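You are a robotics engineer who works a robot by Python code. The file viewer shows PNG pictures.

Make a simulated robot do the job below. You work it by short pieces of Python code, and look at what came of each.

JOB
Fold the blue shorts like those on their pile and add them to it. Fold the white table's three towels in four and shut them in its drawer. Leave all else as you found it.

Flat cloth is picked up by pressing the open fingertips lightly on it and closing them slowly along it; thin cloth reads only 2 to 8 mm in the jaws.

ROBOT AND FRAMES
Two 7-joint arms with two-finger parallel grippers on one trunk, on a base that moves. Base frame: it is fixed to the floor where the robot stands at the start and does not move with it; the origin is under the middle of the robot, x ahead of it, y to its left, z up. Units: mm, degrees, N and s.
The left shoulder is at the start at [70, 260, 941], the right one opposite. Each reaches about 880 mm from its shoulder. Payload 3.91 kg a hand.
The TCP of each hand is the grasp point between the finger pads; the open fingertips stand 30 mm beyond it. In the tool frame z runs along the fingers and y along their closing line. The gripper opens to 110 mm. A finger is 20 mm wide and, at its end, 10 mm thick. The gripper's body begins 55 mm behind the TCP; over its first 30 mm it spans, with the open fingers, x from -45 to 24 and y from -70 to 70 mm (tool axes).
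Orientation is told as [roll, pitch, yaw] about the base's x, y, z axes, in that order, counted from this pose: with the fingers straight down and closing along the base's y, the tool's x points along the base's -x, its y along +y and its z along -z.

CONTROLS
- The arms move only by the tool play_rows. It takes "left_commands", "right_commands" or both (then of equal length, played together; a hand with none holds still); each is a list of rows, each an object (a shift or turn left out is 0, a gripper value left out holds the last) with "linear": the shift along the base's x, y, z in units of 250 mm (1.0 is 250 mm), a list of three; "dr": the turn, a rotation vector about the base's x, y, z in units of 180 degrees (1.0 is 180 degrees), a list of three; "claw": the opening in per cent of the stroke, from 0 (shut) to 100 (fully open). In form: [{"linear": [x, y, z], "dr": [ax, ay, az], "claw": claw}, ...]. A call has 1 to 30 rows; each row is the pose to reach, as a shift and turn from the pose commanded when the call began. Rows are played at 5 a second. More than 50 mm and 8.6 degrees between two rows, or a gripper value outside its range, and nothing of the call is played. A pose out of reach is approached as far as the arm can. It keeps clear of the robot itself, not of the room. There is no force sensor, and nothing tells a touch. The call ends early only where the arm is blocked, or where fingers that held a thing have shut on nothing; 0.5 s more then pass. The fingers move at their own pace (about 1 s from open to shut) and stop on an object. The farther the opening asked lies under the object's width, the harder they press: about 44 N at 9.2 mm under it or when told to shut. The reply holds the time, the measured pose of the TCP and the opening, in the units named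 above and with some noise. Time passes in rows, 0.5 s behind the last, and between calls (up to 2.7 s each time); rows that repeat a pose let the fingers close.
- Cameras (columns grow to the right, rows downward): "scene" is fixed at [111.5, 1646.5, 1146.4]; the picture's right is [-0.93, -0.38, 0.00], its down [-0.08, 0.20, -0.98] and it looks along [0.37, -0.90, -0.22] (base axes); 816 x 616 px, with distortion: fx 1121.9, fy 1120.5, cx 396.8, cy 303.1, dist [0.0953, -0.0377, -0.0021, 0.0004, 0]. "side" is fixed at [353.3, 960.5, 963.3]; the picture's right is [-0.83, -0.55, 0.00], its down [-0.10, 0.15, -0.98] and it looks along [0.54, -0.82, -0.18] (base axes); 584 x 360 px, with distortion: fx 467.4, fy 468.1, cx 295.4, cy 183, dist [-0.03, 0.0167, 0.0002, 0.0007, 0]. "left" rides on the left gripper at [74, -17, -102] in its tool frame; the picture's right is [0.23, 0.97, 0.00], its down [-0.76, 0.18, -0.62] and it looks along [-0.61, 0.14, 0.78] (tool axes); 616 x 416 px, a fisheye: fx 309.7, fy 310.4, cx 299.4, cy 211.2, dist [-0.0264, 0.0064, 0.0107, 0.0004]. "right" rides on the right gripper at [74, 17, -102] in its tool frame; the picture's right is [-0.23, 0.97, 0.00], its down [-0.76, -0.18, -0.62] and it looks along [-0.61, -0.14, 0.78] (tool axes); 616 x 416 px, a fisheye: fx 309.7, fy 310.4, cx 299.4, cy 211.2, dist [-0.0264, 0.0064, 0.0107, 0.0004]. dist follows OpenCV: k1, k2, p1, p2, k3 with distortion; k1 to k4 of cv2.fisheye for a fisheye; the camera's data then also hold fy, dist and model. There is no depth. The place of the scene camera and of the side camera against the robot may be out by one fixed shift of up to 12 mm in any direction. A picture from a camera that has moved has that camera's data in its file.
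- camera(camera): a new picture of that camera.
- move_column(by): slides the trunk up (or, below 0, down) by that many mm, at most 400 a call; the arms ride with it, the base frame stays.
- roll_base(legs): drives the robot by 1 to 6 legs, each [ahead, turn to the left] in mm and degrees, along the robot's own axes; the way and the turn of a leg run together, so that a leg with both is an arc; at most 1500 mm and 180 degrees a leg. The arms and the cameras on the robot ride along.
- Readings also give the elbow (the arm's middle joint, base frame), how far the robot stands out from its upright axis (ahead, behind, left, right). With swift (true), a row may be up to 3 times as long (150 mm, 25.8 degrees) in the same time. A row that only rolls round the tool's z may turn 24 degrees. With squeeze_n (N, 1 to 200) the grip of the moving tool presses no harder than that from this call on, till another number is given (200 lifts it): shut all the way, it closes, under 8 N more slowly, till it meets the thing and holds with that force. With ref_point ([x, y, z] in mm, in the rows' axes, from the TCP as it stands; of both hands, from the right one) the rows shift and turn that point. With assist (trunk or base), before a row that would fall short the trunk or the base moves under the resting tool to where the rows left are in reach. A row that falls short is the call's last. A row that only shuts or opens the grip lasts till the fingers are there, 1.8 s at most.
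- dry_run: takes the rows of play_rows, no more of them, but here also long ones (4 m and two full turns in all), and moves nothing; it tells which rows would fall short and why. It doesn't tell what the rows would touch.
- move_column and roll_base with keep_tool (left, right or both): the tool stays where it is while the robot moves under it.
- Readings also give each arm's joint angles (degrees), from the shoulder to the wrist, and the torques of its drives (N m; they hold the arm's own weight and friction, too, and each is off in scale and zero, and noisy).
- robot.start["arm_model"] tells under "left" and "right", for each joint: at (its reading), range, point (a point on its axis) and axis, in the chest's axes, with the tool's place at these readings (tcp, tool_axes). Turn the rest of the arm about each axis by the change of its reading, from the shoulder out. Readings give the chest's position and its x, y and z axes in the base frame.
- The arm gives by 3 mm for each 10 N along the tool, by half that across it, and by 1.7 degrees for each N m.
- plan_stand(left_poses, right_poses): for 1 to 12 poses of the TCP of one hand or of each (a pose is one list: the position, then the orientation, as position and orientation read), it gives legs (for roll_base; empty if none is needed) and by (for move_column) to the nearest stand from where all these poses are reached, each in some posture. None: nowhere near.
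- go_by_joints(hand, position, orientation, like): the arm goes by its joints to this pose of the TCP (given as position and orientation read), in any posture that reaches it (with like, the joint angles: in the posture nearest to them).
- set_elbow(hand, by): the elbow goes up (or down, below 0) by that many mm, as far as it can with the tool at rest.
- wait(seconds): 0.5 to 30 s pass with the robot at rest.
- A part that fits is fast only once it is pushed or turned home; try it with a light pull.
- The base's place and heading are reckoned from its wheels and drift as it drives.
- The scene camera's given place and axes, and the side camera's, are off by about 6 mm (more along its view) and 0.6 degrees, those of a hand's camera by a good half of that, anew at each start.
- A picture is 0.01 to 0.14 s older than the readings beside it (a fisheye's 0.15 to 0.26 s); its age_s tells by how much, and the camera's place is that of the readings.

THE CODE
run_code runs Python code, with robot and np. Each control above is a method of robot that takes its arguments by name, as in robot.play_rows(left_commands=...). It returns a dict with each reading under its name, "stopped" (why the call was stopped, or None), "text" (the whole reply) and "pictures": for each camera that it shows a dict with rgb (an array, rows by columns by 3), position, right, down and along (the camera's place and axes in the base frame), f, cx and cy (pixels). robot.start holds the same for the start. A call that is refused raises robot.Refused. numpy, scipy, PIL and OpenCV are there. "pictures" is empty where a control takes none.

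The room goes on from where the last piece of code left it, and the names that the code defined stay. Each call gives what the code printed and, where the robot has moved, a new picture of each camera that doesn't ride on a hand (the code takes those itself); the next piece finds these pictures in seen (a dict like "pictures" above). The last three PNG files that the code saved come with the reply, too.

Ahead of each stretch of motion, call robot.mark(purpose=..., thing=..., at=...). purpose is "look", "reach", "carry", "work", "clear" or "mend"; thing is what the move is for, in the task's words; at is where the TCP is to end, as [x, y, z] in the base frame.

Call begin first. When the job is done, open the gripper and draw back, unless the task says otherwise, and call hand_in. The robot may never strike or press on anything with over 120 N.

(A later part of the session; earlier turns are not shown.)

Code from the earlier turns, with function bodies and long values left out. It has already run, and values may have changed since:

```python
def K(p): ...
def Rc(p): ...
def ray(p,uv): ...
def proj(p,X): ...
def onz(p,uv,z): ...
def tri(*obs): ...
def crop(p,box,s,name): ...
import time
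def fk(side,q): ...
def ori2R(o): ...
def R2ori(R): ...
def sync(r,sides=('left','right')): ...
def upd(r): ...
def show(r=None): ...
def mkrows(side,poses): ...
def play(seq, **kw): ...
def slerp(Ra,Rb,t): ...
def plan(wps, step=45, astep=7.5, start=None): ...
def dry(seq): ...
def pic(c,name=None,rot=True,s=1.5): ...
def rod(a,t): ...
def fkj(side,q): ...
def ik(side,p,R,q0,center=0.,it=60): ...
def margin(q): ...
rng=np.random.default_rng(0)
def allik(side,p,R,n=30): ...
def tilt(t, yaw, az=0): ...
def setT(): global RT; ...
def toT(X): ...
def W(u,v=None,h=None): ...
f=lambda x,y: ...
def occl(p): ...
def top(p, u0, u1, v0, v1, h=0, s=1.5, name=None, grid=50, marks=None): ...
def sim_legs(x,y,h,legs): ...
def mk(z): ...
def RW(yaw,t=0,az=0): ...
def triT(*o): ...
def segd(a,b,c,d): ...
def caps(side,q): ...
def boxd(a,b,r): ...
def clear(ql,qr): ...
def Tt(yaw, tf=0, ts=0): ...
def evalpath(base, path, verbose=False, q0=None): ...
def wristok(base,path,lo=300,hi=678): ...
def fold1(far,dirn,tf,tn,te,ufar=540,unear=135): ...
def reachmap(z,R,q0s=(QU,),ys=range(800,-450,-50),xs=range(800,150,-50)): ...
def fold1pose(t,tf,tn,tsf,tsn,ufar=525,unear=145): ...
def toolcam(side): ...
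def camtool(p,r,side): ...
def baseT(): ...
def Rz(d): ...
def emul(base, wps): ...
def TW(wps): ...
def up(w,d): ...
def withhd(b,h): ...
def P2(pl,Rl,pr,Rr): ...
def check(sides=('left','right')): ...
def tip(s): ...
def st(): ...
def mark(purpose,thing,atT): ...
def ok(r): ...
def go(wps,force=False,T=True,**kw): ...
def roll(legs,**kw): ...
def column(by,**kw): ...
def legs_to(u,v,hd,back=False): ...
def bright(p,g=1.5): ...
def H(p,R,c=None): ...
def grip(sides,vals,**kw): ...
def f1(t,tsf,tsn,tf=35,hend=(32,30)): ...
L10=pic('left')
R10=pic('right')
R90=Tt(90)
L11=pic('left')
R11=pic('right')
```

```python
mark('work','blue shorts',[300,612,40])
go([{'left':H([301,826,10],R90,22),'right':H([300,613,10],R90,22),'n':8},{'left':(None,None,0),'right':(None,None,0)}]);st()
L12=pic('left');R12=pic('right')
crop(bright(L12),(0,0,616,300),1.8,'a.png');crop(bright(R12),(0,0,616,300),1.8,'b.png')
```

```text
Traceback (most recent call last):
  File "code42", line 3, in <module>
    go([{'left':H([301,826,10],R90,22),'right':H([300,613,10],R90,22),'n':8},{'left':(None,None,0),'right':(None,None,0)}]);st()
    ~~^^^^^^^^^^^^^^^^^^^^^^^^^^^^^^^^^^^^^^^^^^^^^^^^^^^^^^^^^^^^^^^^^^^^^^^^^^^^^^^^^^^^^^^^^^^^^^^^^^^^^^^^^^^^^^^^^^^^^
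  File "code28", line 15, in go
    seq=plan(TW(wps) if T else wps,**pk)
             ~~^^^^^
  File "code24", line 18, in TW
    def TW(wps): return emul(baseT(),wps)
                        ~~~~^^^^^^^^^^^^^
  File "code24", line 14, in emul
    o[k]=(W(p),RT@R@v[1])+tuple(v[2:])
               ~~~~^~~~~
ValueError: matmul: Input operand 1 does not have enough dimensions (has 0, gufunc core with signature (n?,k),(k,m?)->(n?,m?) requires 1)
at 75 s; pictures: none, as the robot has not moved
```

```python
def TW(wps):
    out=[]
    for w in wps:
        o={}
        for k,v in w.items():
            o[k]=((None if v[0] is None else W(v[0]),None if v[1] is None else RT@v[1])+tuple(v[2:])) if k in('left','right') else v
        out.append(o)
    return out
go([{'left':H([301,826,10],R90,22),'right':H([300,613,10],R90,22),'n':8},{'left':(None,None,0),'right':(None,None,0)}]);st()
L12=pic('left');R12=pic('right')
crop(bright(L12),(0,0,616,300),1.8,'a.png');crop(bright(R12),(0,0,616,300),1.8,'b.png')
```

```text
9 rows; every row is in reach
!!  right off by [-0.2  1.3  6.5] 0.2
t 83.8 baseT [-124.  1040.8  -38.7  455.1] stopped None
  left tip [299.7 825.9  14.1] w 8.8 q [  89.    9. -122.   99.  -58.   -6.  -52.] tq [22.79, 0.01, 5.9, 0.66, 0.02, -0.03, -0.31]
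  right tip [299.8 614.2  16.5] w 9.6 q [  87.   -2. -124.   59.  -59.   14.   28.] tq [19.69, 1.26, 3.86, -5.21, 0.42, -0.39, 0.06]
at 84 s; pictures: scene, side, a.png, b.png
```

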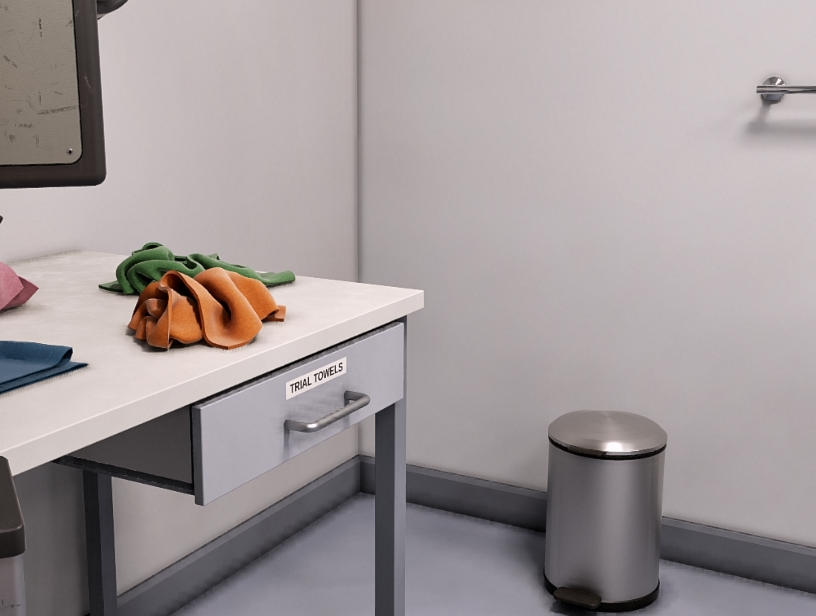

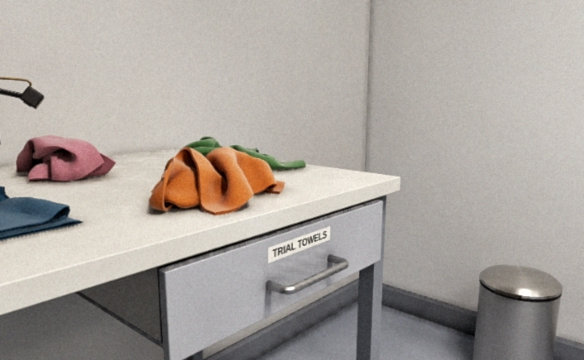

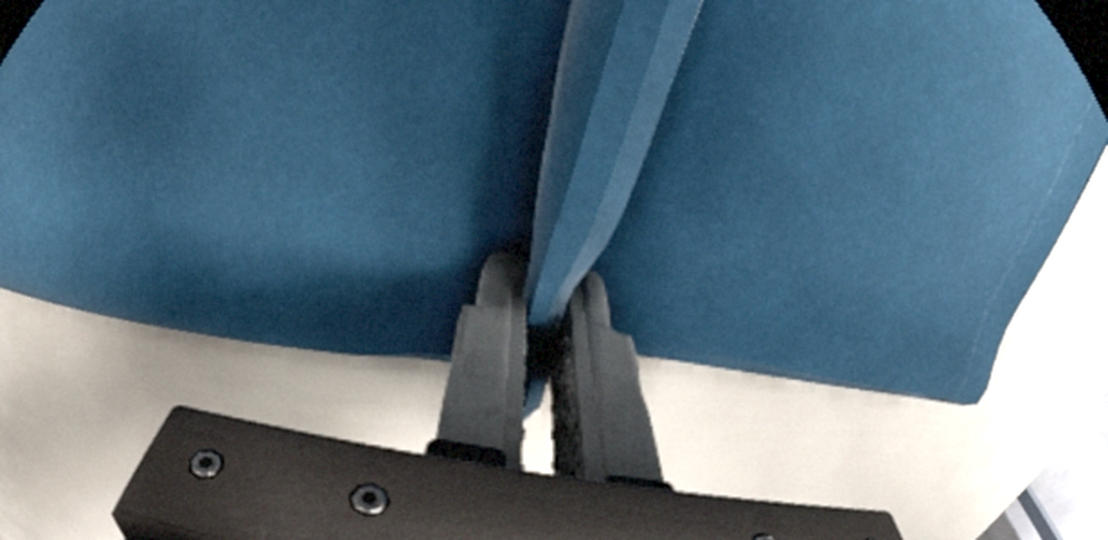

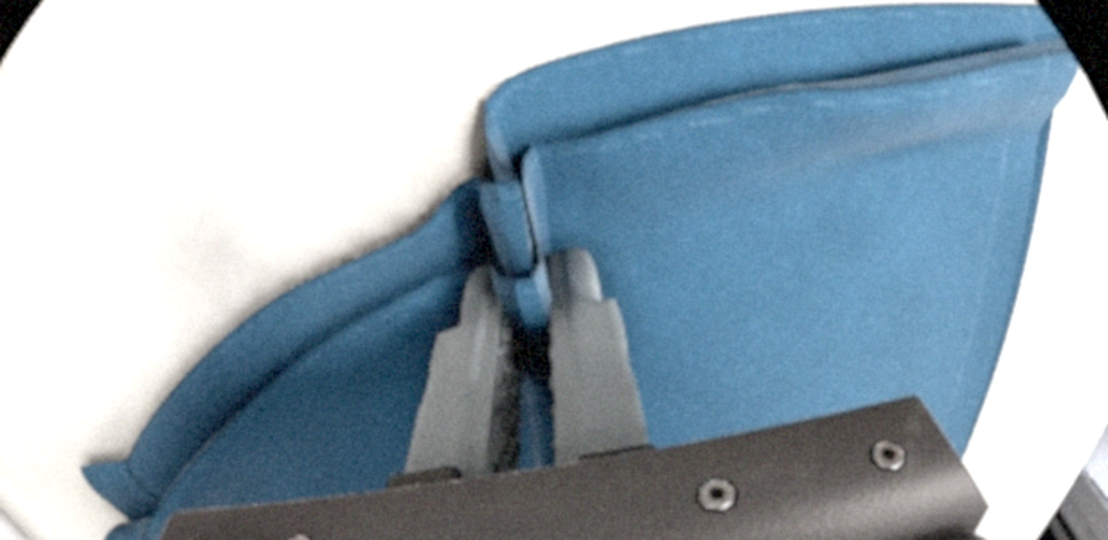

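```python
def lay(v,h,ts,tfl,tfr,ul=82,ur=295):
    RA=Tt(180,tfl,ts);RB=Tt(180,tfr,ts)
    return {'left':H([ul,v,h],RA,0),'right':H([ur,v,h],RB,0)}
res=[];t0=time.time()
while time.time()-t0<60:
    b=(rng.uniform(-320,-120),rng.uniform(850,1120),rng.uniform(15,70),455);a=(rng.uniform(0,25),rng.uniform(18,35),rng.uniform(-15,10),rng.uniform(0,20))
    p=[lay(1470,320,a[0],a[2],a[3]),lay(1350,180,(a[0]+a[1])/2,a[2],a[3]),lay(1243,80,a[1],a[2],a[3]),lay(1190,90,a[1]-10,a[2],a[3])]
    if not wristok(b,p,250,675): continue
    e=evalpath(b,p)
    if e: res.append((min(e[0]*5,e[1]+20,e[2]),np.round(b),np.round(a),np.round(e)))
res.sort(key=lambda x:-x[0]);print(len(res))
for x in res[:15]: print(x[1:])
```

```text
170
(array([-131.,  857.,   55.,  455.]), array([22., 20.,  9.,  4.]), array([  9.,  75., 152.]))
(array([-134.,  875.,   66.,  455.]), array([18., 19.,  8., 14.]), array([  6.,  45., 142.]))
(array([-132.,  856.,   62.,  455.]), array([18., 22.,  3.,  4.]), array([  6.,  61., 159.]))
(array([-151.,  887.,   57.,  455.]), array([22., 23.,  6., 19.]), array([  5.,  25., 138.]))
(array([-196.,  875.,   59.,  455.]), array([16., 18.,  3., 19.]), array([  5.,  20., 190.]))
(array([-205.,  922.,   53.,  455.]), array([22., 18.,  6., 16.]), array([  4.,  35., 158.]))
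(array([-121.,  889.,   66.,  455.]), array([22., 18.,  5., 18.]), array([  4.,  25., 131.]))
(array([-198.,  936.,   46.,  455.]), array([18., 19.,  5., 18.]), array([  4.,  26., 151.]))
(array([-167.,  897.,   58.,  455.]), array([16., 21.,  7.,  5.]), array([  4.,  69., 140.]))
(array([-143.,  923.,   53.,  455.]), array([ 9., 19., -2.,  4.]), array([  4.,  49., 137.]))
(array([-125.,  879.,   52.,  455.]), array([20., 25., -8.,  4.]), array([  4.,  39., 155.]))
(array([-219.,  876.,   59.,  455.]), array([24., 20.,  6., 18.]), array([  4.,  28., 190.]))
(array([-216.,  918.,   43.,  455.]), array([23., 22.,  3.,  3.]), array([  4.,  63., 175.]))
(array([-124.,  892.,   63.,  455.]), array([ 7., 19.,  1., 10.]), array([  4.,  40., 137.]))
(array([-226.,  898.,   56.,  455.]), array([20., 18.,  5.,  3.]), array([  4.,  69., 187.]))
at 84 s; pictures: none, as the robot has not moved
```

```python
mark('carry','blue shorts',[300,615,370])
go([{'left':H([300,826,100],R90,0),'right':H([300,614,100],R90,0),'step':25},{'left':H([300,832,340],R90,0),'right':H([300,620,340],R90,0),'step':40}]);st()
L13=pic('left');R13=pic('right')
crop(bright(L13),(0,0,616,300),1.8,'a.png');crop(bright(R13),(0,0,616,300),1.8,'b.png')
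```

```text
11 rows; every row is in reach
t 87.2 baseT [-121.3 1038.8  -38.7  454.1] stopped None
  left tip [299.7 831.9 340.3] w 8.5 q [ 128.   15. -108.  110.  -70.   32.  -46.] tq [23.58, 2.0, 7.38, -3.6, 0.06, -0.04, -0.28]
  right tip [299.6 619.8 340.5] w 7.9 q [ 124.   -2. -123.   70.  -70.   43.   30.] tq [24.8, 5.93, 5.78, -8.18, -0.02, -0.06, 0.16]
at 88 s; pictures: scene, side, a.png, b.png
```

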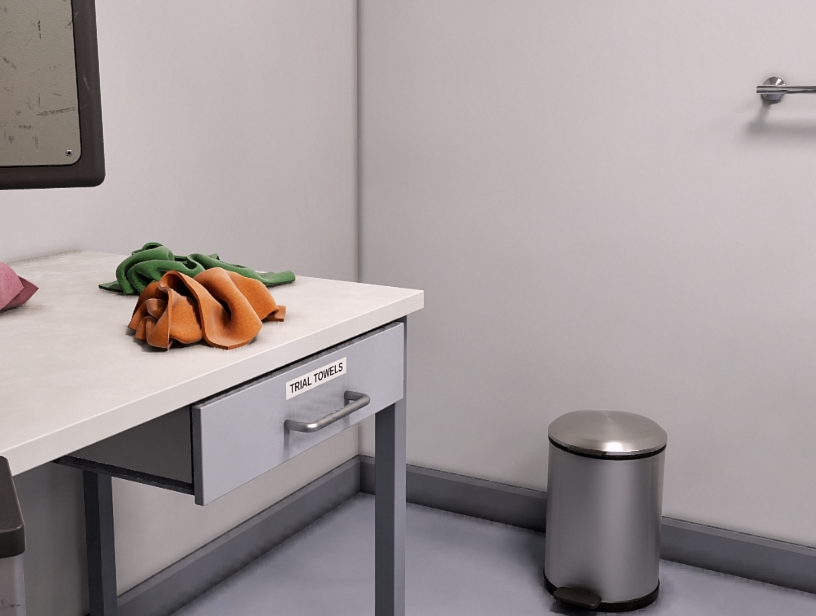

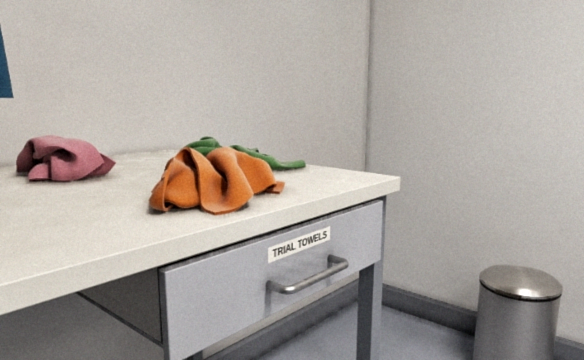

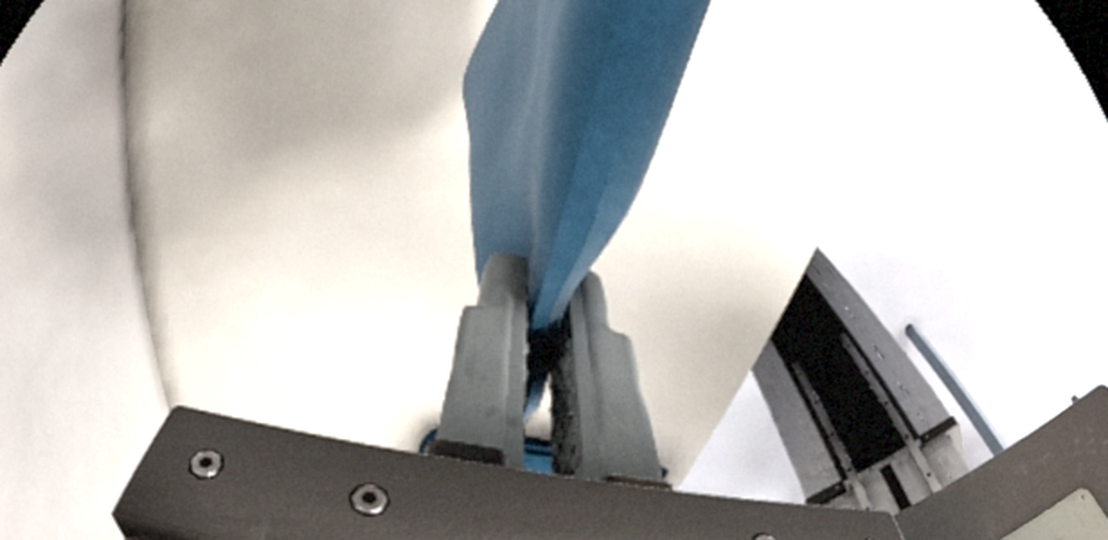

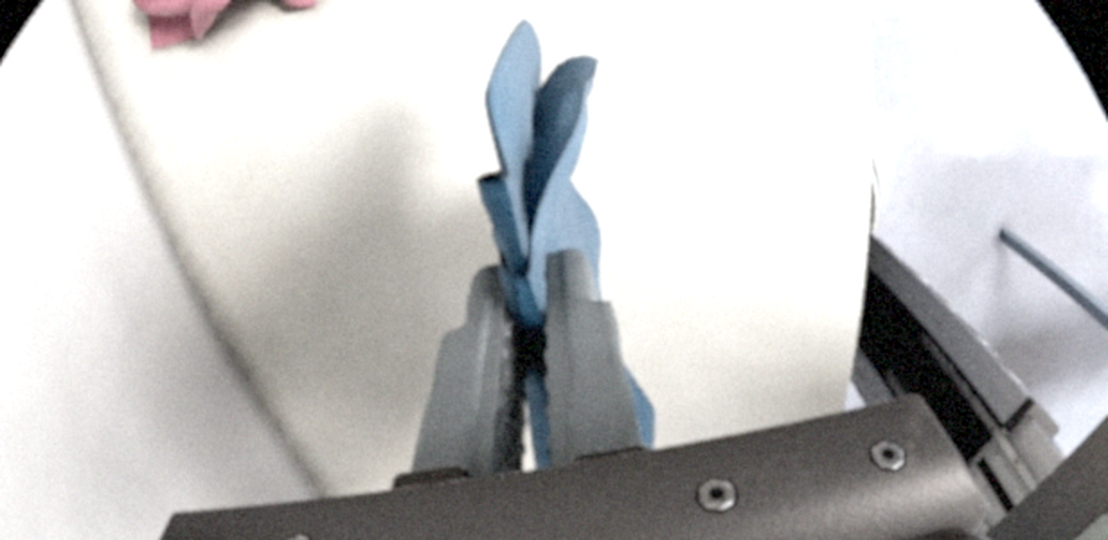

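```python
def laypath(ts0,ts1,tfl,tfr,hp=50):
    return [lay(1485,hp+270,ts0,tfl,tfr,80,292),lay(1360,hp+135,(ts0+ts1)/2,tfl,tfr,80,292),lay(1240,hp+16,ts1,tfl,tfr,80,292)]
for b in [(-200,920,48),(-170,900,52),(-140,870,55),(-215,930,45),(-180,940,45)]:
  for a in [(20,20,5,5),(25,15,5,8)]:
    b4=b+(455,);print(b,a,end=' ');dry(plan(emul(b4,laypath(*a)+[lay(1190,85,a[1]-10,a[2],a[3],80,292)])))
```

```text
(-200, 920, 48) (20, 20, 5, 5) 15 rows; every row is in reach
(-200, 920, 48) (25, 15, 5, 8) 15 rows; every row is in reach
(-170, 900, 52) (20, 20, 5, 5) 15 rows; every row is in reach
(-170, 900, 52) (25, 15, 5, 8) 15 rows; every row is in reach
(-140, 870, 55) (20, 20, 5, 5) 15 rows; every row is in reach
(-140, 870, 55) (25, 15, 5, 8) 15 rows; every row is in reach
(-215, 930, 45) (20, 20, 5, 5) 15 rows; every row is in reach
(-215, 930, 45) (25, 15, 5, 8) 15 rows; every row is in reach
(-180, 940, 45) (20, 20, 5, 5) 15 rows; every row is in reach
(-180, 940, 45) (25, 15, 5, 8) 15 rows; every row is in reach
at 90 s; pictures: scene, side
```

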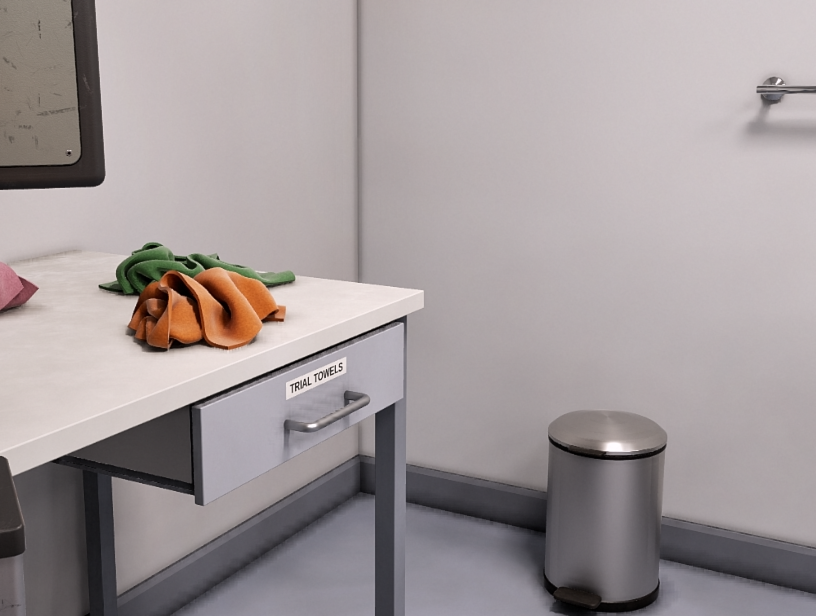

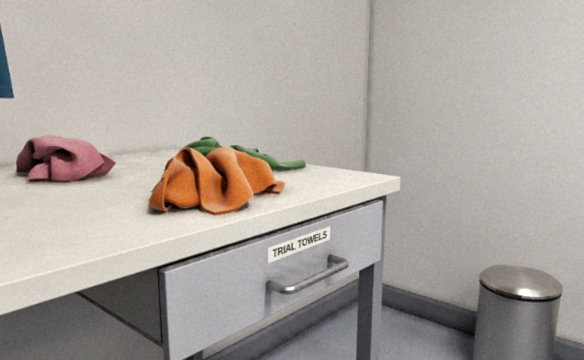

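```python
mark('carry','blue shorts',[186,1240,95])
r=roll([(0,87.5),(-145,0)]);st()
go([lay(1485,325,22,5,6,80,292)]);st()
L14=pic('left');R14=pic('right')
crop(bright(L14),(0,0,616,300),1.8,'a.png');crop(bright(R14),(0,0,616,300),1.8,'b.png')
```

```text
t 95.8 baseT [-217.2  934.4   47.9  454.1] stopped None
  left tip [  14.2 1341.7  341.2] w 7.9 q [ 128.   15. -108.  110.  -70.   32.  -46.] tq [23.7, 1.83, 7.06, -3.76, -0.16, -0.14, -0.1]
  right tip [ 225.6 1329.5  341.5] w 7.5 q [ 124.   -2. -123.   70.  -71.   43.   30.] tq [25.0, 6.09, 5.2, -8.39, -0.08, -0.22, 0.07]
4 rows; every row is in reach
t 98.4 baseT [-216.3  935.6   47.9  454.8] stopped None
  left tip [  80.7 1486.2  324.1] w 7.7 q [ 126.    8. -122.   94.  -71.   13.  -58.] tq [28.8, 2.78, 6.29, -4.21, -0.72, -0.59, -0.21]
  right tip [ 292.3 1488.   323.7] w 7.4 q [ 112.  -12. -131.   37.  -53.   38.   23.] tq [28.54, 6.32, 3.17, -9.44, 0.51, -0.69, 0.12]
at 99 s; pictures: scene, side, a.png, b.png
```

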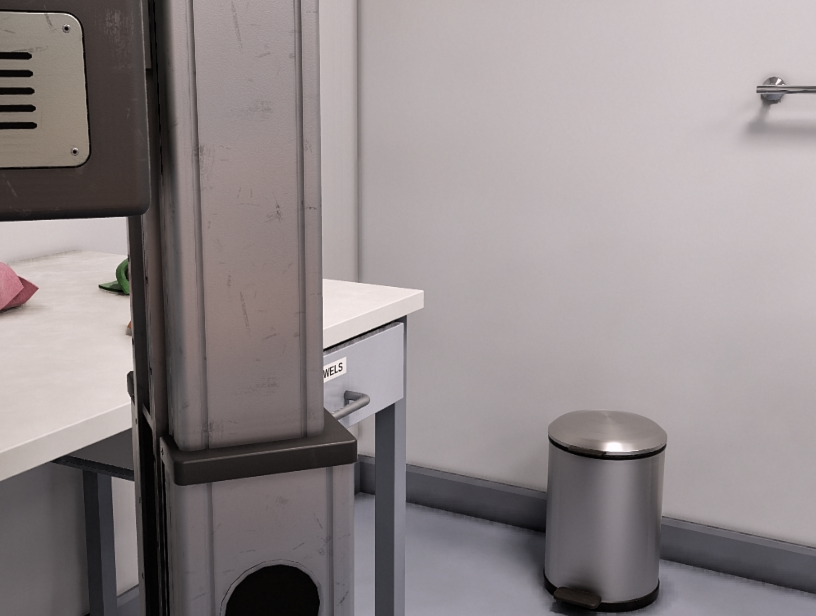

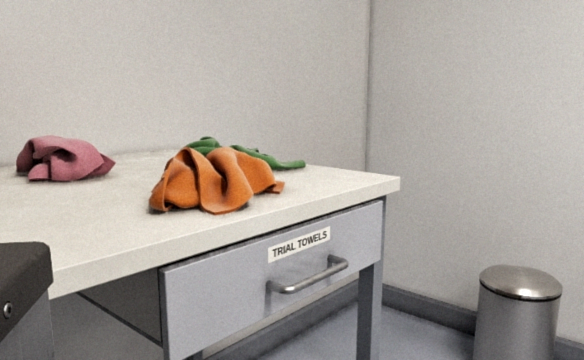

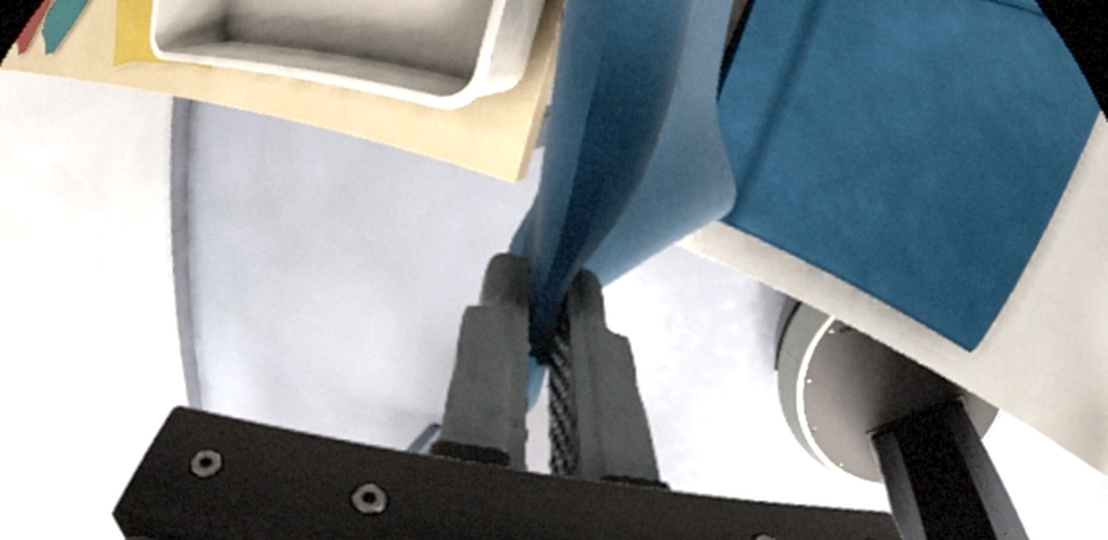

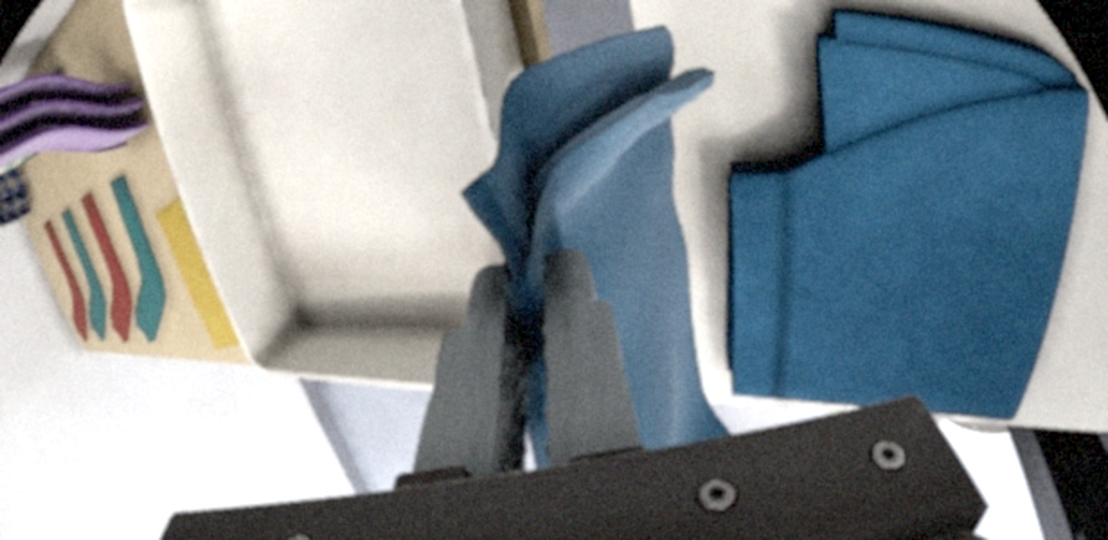

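```python
print('RF',triT((L14,(974/1.8,351/1.8)),(R14,(1011/1.8,418/1.8))))
print('waist front',triT((L14,(720/1.8,221/1.8)),(R14,(734/1.8,393/1.8))))
for h in (45,52):
    print(h,toT(onz(R14,np.array([(1011,418),(1087,90),(733,172),(734,393),(819,39)])/1.8,791+h)),toT(onz(L14,np.array([(974,351),(1099,113),(720,221)])/1.8,791+h)))
_=top(bright(R14,1.3),-20,420,1150,1620,50,1.8,'a.png');_=top(bright(L14,1.3),-20,420,1150,1620,50,1.8,'b.png')
```

```text
RF (array([  60.3, 1216.1,   63.4]), [0.2, 0.1])
waist front (array([  72.4, 1456.2,   68.9]), [12.0, 9.8])
45 [[  46.3 1206.6   45. ]
 [ 323.8 1189.1   45. ]
 [ 255.2 1461.7   45. ]
 [  59.9 1473.5   45. ]
 [ 348.6 1389.1   45. ]] [[  56.3 1204.9   45. ]
 [ 275.3 1189.5   45. ]
 [  63.3 1441.3   45. ]]
52 [[  51.7 1210.3   52. ]
 [ 324.4 1193.1   52. ]
 [ 256.9 1460.9   52. ]
 [  65.  1472.6   52. ]
 [ 348.7 1389.6   52. ]] [[  57.8 1209.1   52. ]
 [ 273.1 1194.    52. ]
 [  64.7 1441.5   52. ]]
at 99 s; pictures: a.png, b.png
```

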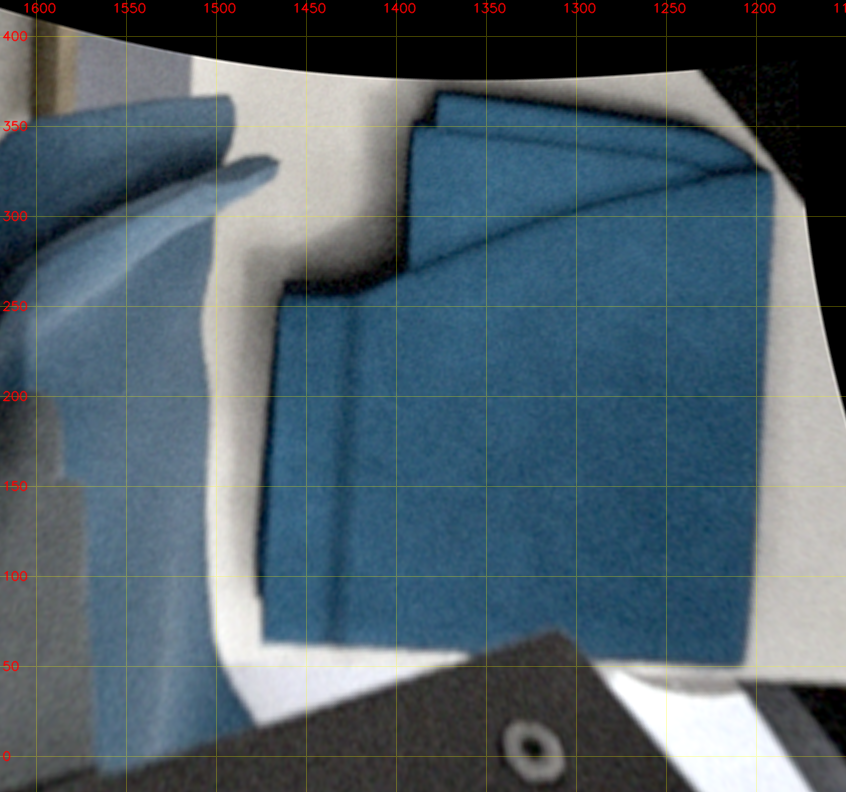

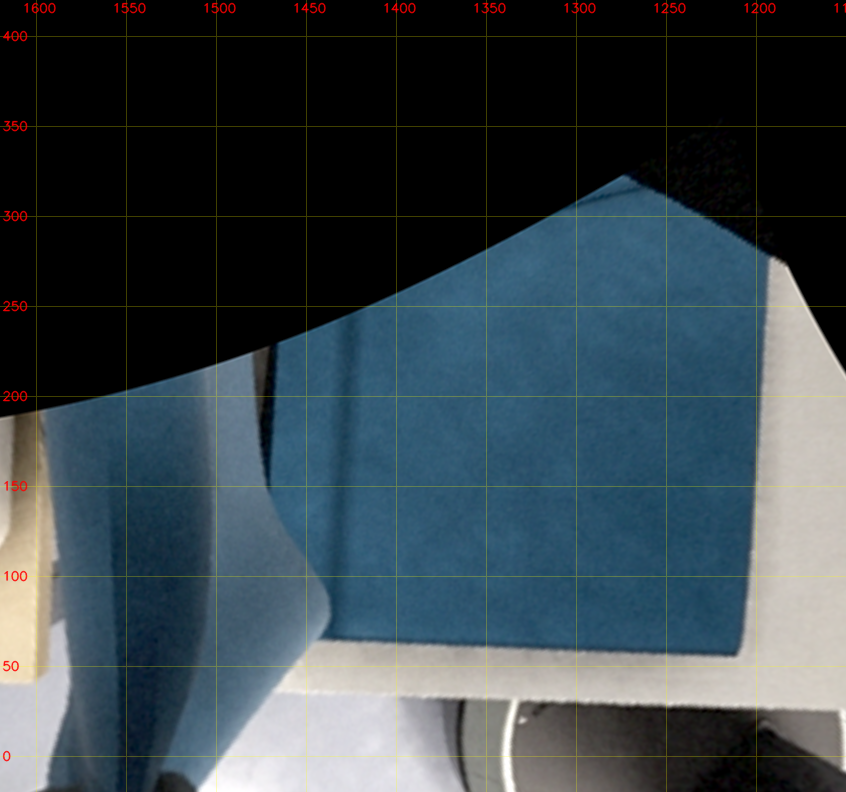

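```python
def lay2(v,h,ts,du=0,c=0):
    R=Rz(-3);RA=R@Tt(180,4,ts);RB=R@Tt(180,5,ts)
    return {'left':H([90+du,v,h],RA,c),'right':H([302+du,v-11,h],RB,c)}
mark('carry','blue shorts',[196,1238,100])
go([dict(lay2(1497,262,22,8),step=25),dict(lay2(1370,172,22,4),step=28),dict(lay2(1262,88,22,0),step=28)]);st()
L15=pic('left');R15=pic('right')
crop(bright(L15),(0,0,616,300),1.8,'a.png');crop(bright(R15),(0,0,616,300),1.8,'b.png')
```

```text
14 rows; every row is in reach
t 103.5 baseT [-215.6  934.9   47.9  452.7] stopped None
  left tip [  91.1 1262.3   87.7] w 7.7 q [ 101.  -20. -123.  102.  -71.   -8.  -21.] tq [22.22, 3.84, 6.41, 0.21, -0.71, -0.08, -0.32]
  right tip [ 303.7 1253.7   87. ] w 7.4 q [  98.   27. -124.  103.  -44.  -16.   33.] tq [24.03, 0.83, 7.8, -4.69, 0.25, -0.34, 0.09]
at 104 s; pictures: scene, side, a.png, b.png
```

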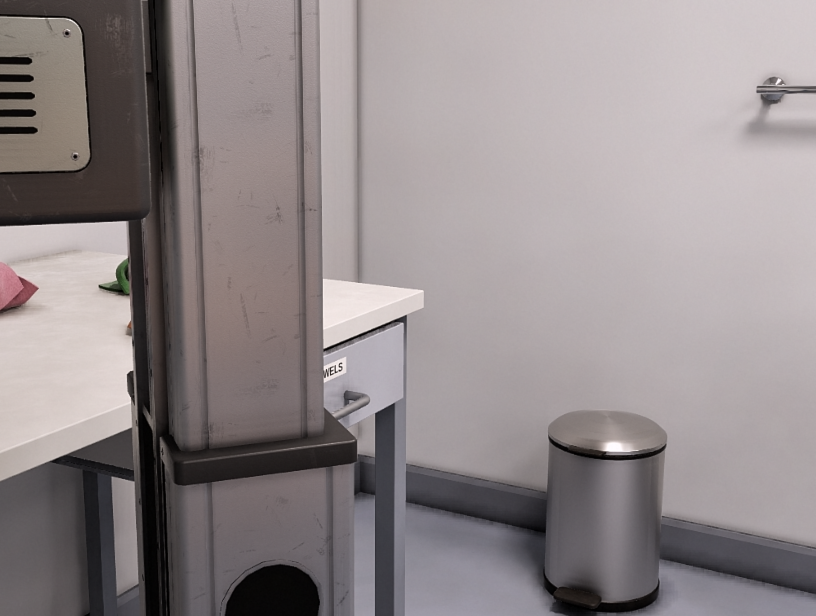

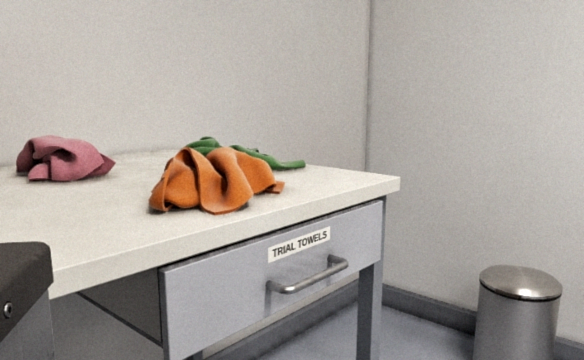

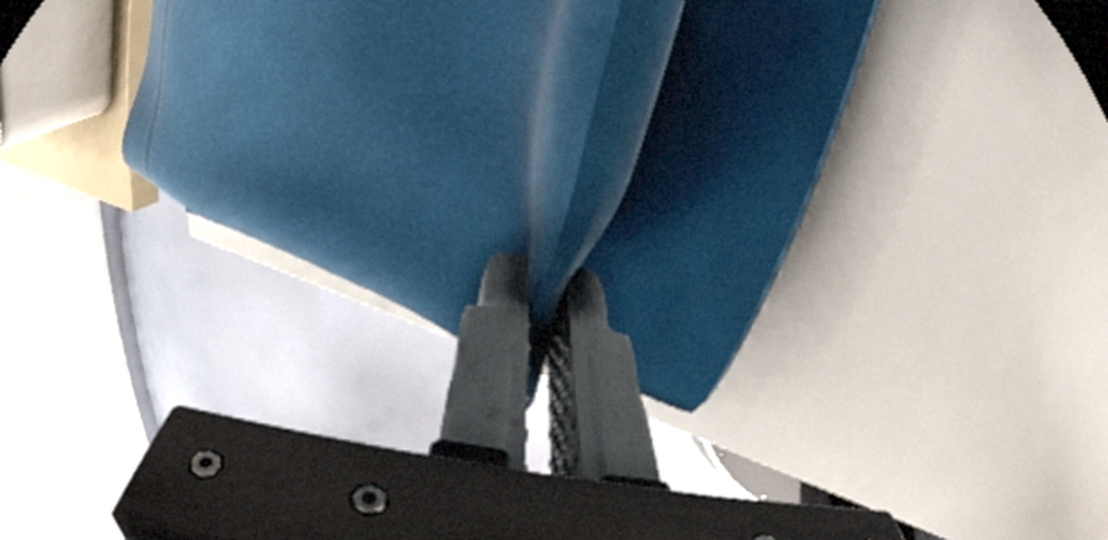

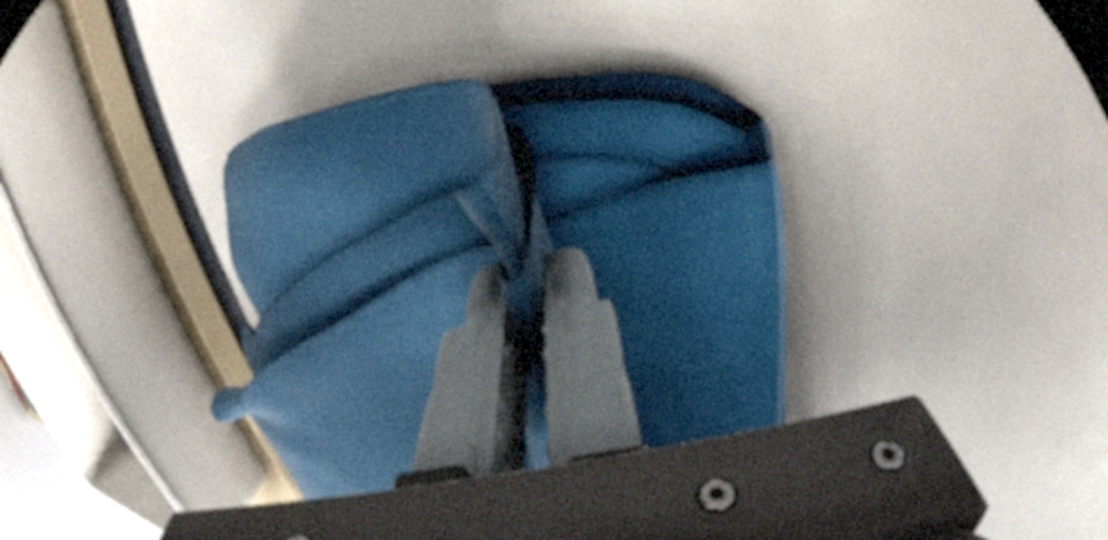

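```python
print('RF',triT((L14,(974/1.8,351/1.8)),(L15,(692/1.8,412/1.8))))
print('RB',triT((R14,(1087/1.8,90/1.8)),(R15,(774/1.8,160/1.8))))
print('waist front of my shorts',toT(onz(L15,np.array([(125,160),(188,208),(300,262),(440,325)])/1.8,791+66)))
print('right',toT(onz(R15,np.array([(228,160),(480,82),(215,405)])/1.8,791+62)))
```

```text
RF (array([  58. , 1212.4,   60.3]), [1.4, 3.2])
RB (array([ 324. , 1190.4,   47.3]), [0.1, 0.2])
waist front of my shorts [[  90.6 1510.9   66. ]
 [  73.  1448.3   66. ]
 [  64.  1370.3   66. ]
 [  58.  1303.1   66. ]]
right [[ 373.3 1394.6   62. ]
 [ 363.1 1266.5   62. ]
 [ 237.2 1535.    62. ]]
at 104 s; pictures: none, as the robot has not moved
```

```python
mark('carry','blue shorts',[196,1232,100])
go([dict(lay2(1242,73,22,0),n=2),dict(lay2(1242,73,22,0,28),n=1)])
mark('clear','blue shorts',[196,1180,260])
go([dict(lay2(1190,76,12,0,28),n=4),{'left':H([150,1230,240],Tt(170,4,10),60),'right':H([350,1200,240],Tt(150,5,10),60)}]);st()
L16=pic('left');R16=pic('right')
crop(bright(L16),(0,0,616,300),1.8,'a.png');crop(bright(R16),(0,0,616,300),1.8,'b.png')
_=top(bright(R16,1.3),-20,420,1130,1560,62,2,'c.png')
```

```text
3 rows; every row is in reach
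8 rows; every row is in reach
t 108.1 baseT [-216.2  935.3   47.9  455.2] stopped None
  left tip [ 151.  1231.8  238.7] w 65.7 q [ 116.  -15. -108.   92.  -71.   16.  -42.] tq [23.28, 7.62, 7.34, -2.78, -0.25, -0.43, -0.14]
  right tip [ 350.7 1202.2  239.1] w 66.4 q [ 113.   33. -114.  101.  -68.    8.   56.] tq [23.43, -0.28, 8.36, -5.24, 0.13, -0.12, 0.16]
at 108 s; pictures: scene, side, a.png, b.png, c.png
```

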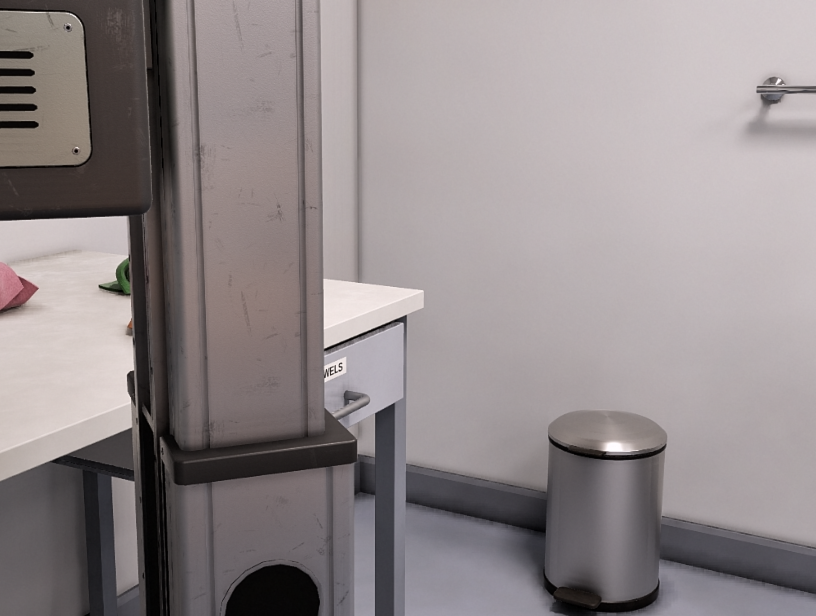

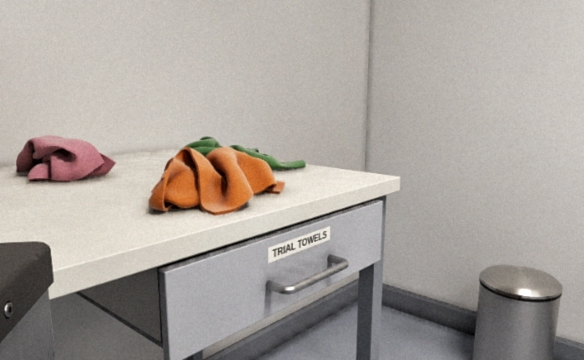

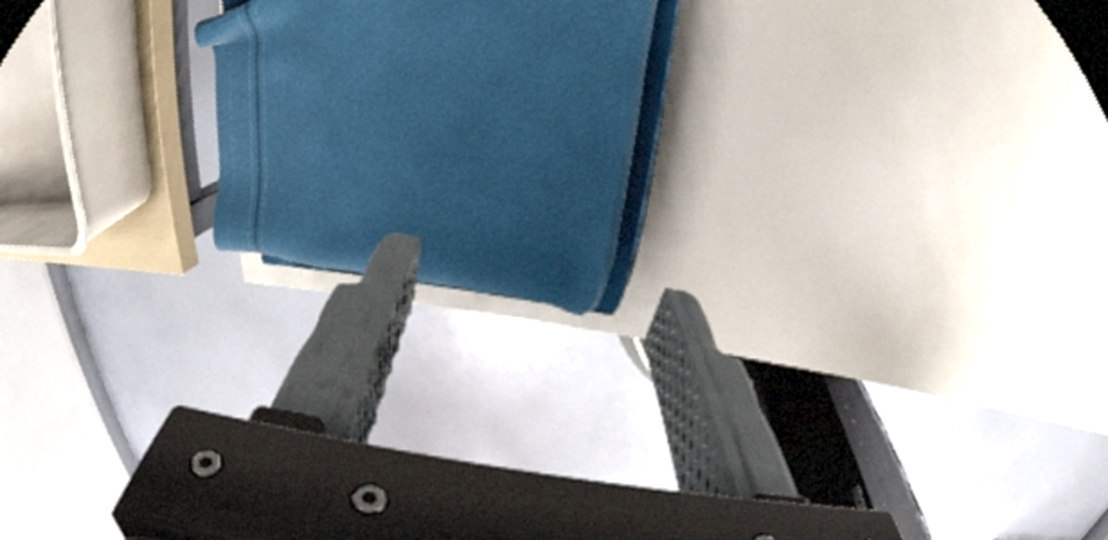

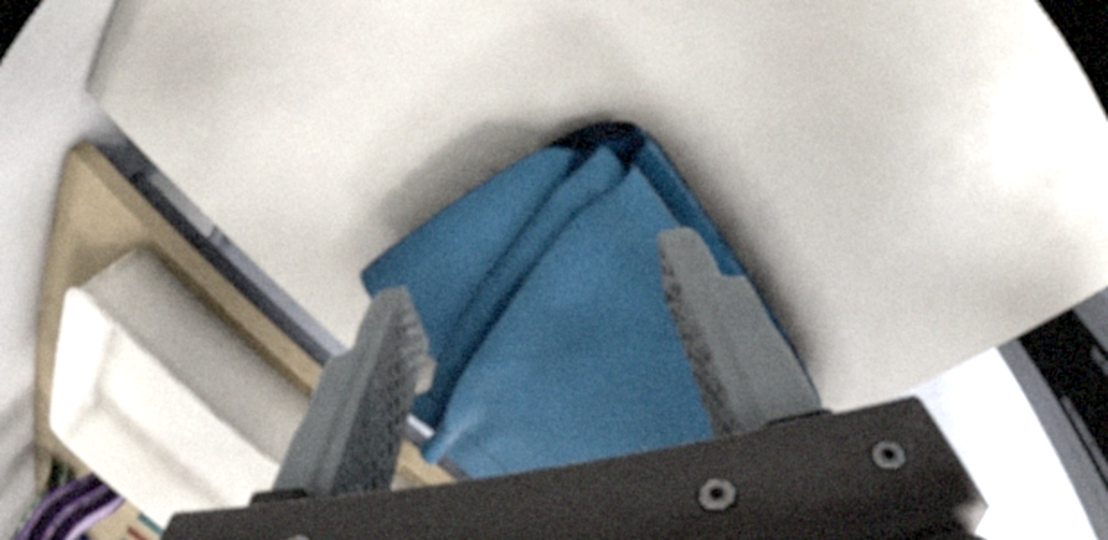

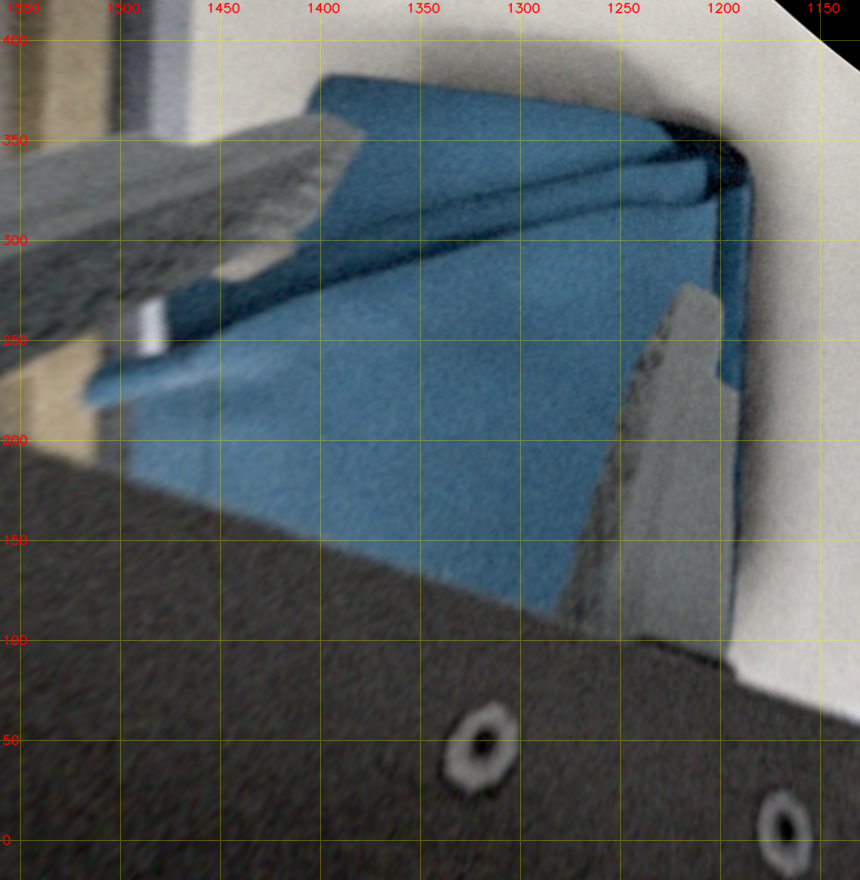

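```python
print('curl',triT((L16,(199/1.8,40/1.8)),(R16,(428/1.8,460/1.8)),(R15,(215/1.8,407/1.8))))
print('waist front',triT((L16,(216/1.8,247/1.8)),(L15,(125/1.8,160/1.8))))
crop(bright(L16),(90,0,190,70),10,'a.png');crop(bright(R16),(200,200,300,290),9,'b.png')
_=top(bright(L16,1.3),-20,300,1150,1560,66,2.4,'c.png')
```

```text
curl (array([ 241.1, 1489. ,   80.3]), [3.9, 4.8, 9.9])
waist front (array([  91.7, 1491.7,   77.9]), [2.7, 3.9])
at 108 s; pictures: a.png, b.png, c.png
```

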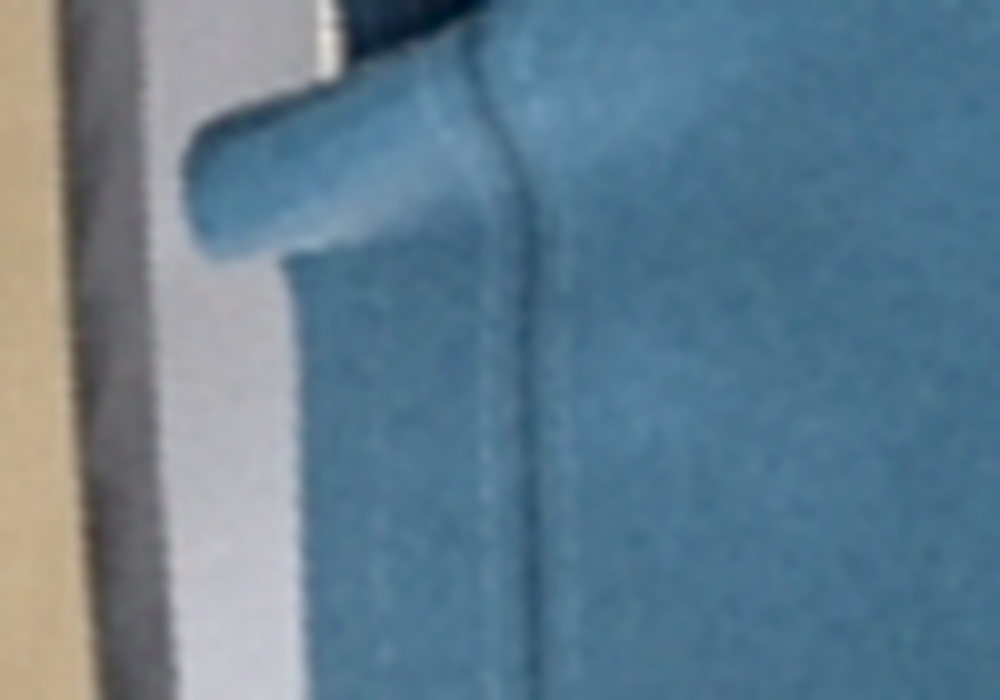

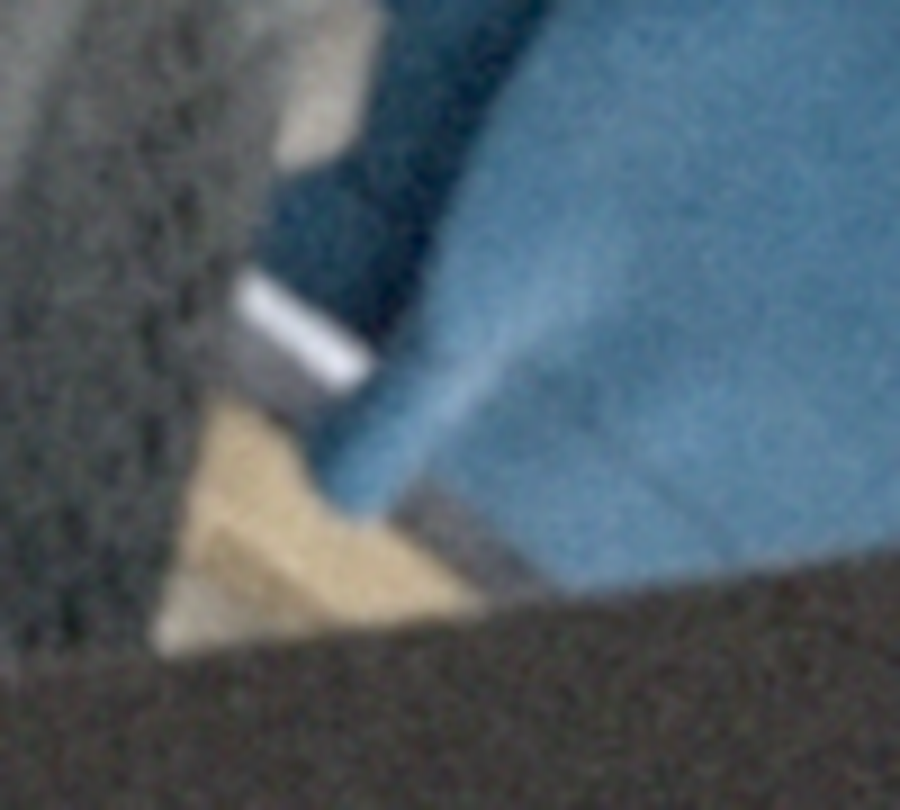

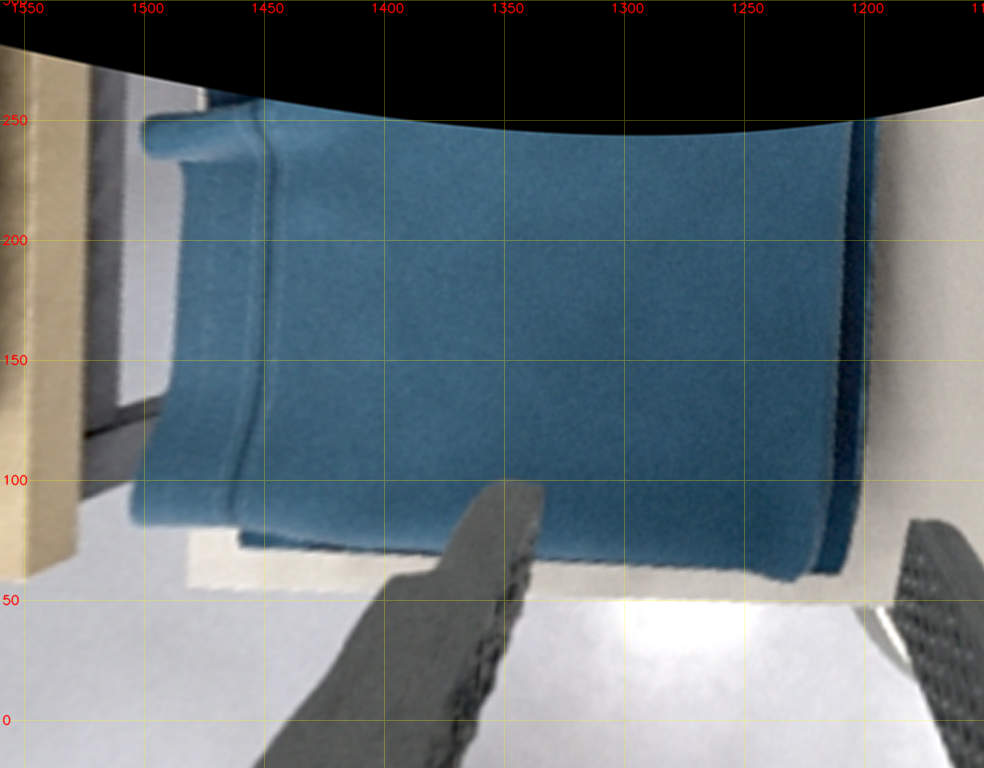

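```python
def RF(wps):
    # waypoints in the robot's own frame (x,y, h above table) -> table frame
    b=baseT();R=Rz(b[2]);out=[]
    for w in wps:
        o={}
        for k,v in w.items():
            o[k]=((R@np.array([v[0][0],v[0][1],0.])+[b[0],b[1],v[0][2]],R@v[1])+tuple(v[2:])) if k in('left','right') else v
        out.append(o)
    return out
mark('reach','towels',[150,350,330])
go(RF([{'left':H([520,200,310],Tt(-120),70),'right':H([560,-230,310],Tt(110),70)}]))
r=roll([(-150,0),(0,-78),(130,0)]);st()
L17=pic('left');R17=pic('right')
crop(bright(L17,1.1),(0,0,616,300),1.8,'a.png');crop(bright(R17,1.1),(0,0,616,300),1.8,'b.png')
```

```text
16 rows; every row is in reach
t 117.3 baseT [-200.5  761.   -28.2  454.7] stopped None
  left tip [353.5 691.  306. ] w 77.7 q [ 125.   24. -118.  102.  -71.   28.   45.] tq [25.88, -3.02, 7.75, -3.01, 0.03, -0.02, -0.26]
  right tip [185.1 293.9 306.3] w 75.3 q [ 124.   23. -122.   92.  -72.   31.   45.] tq [23.99, -0.22, 7.05, -6.59, -0.17, 0.22, 0.11]
at 117 s; pictures: scene, side, a.png, b.png
```

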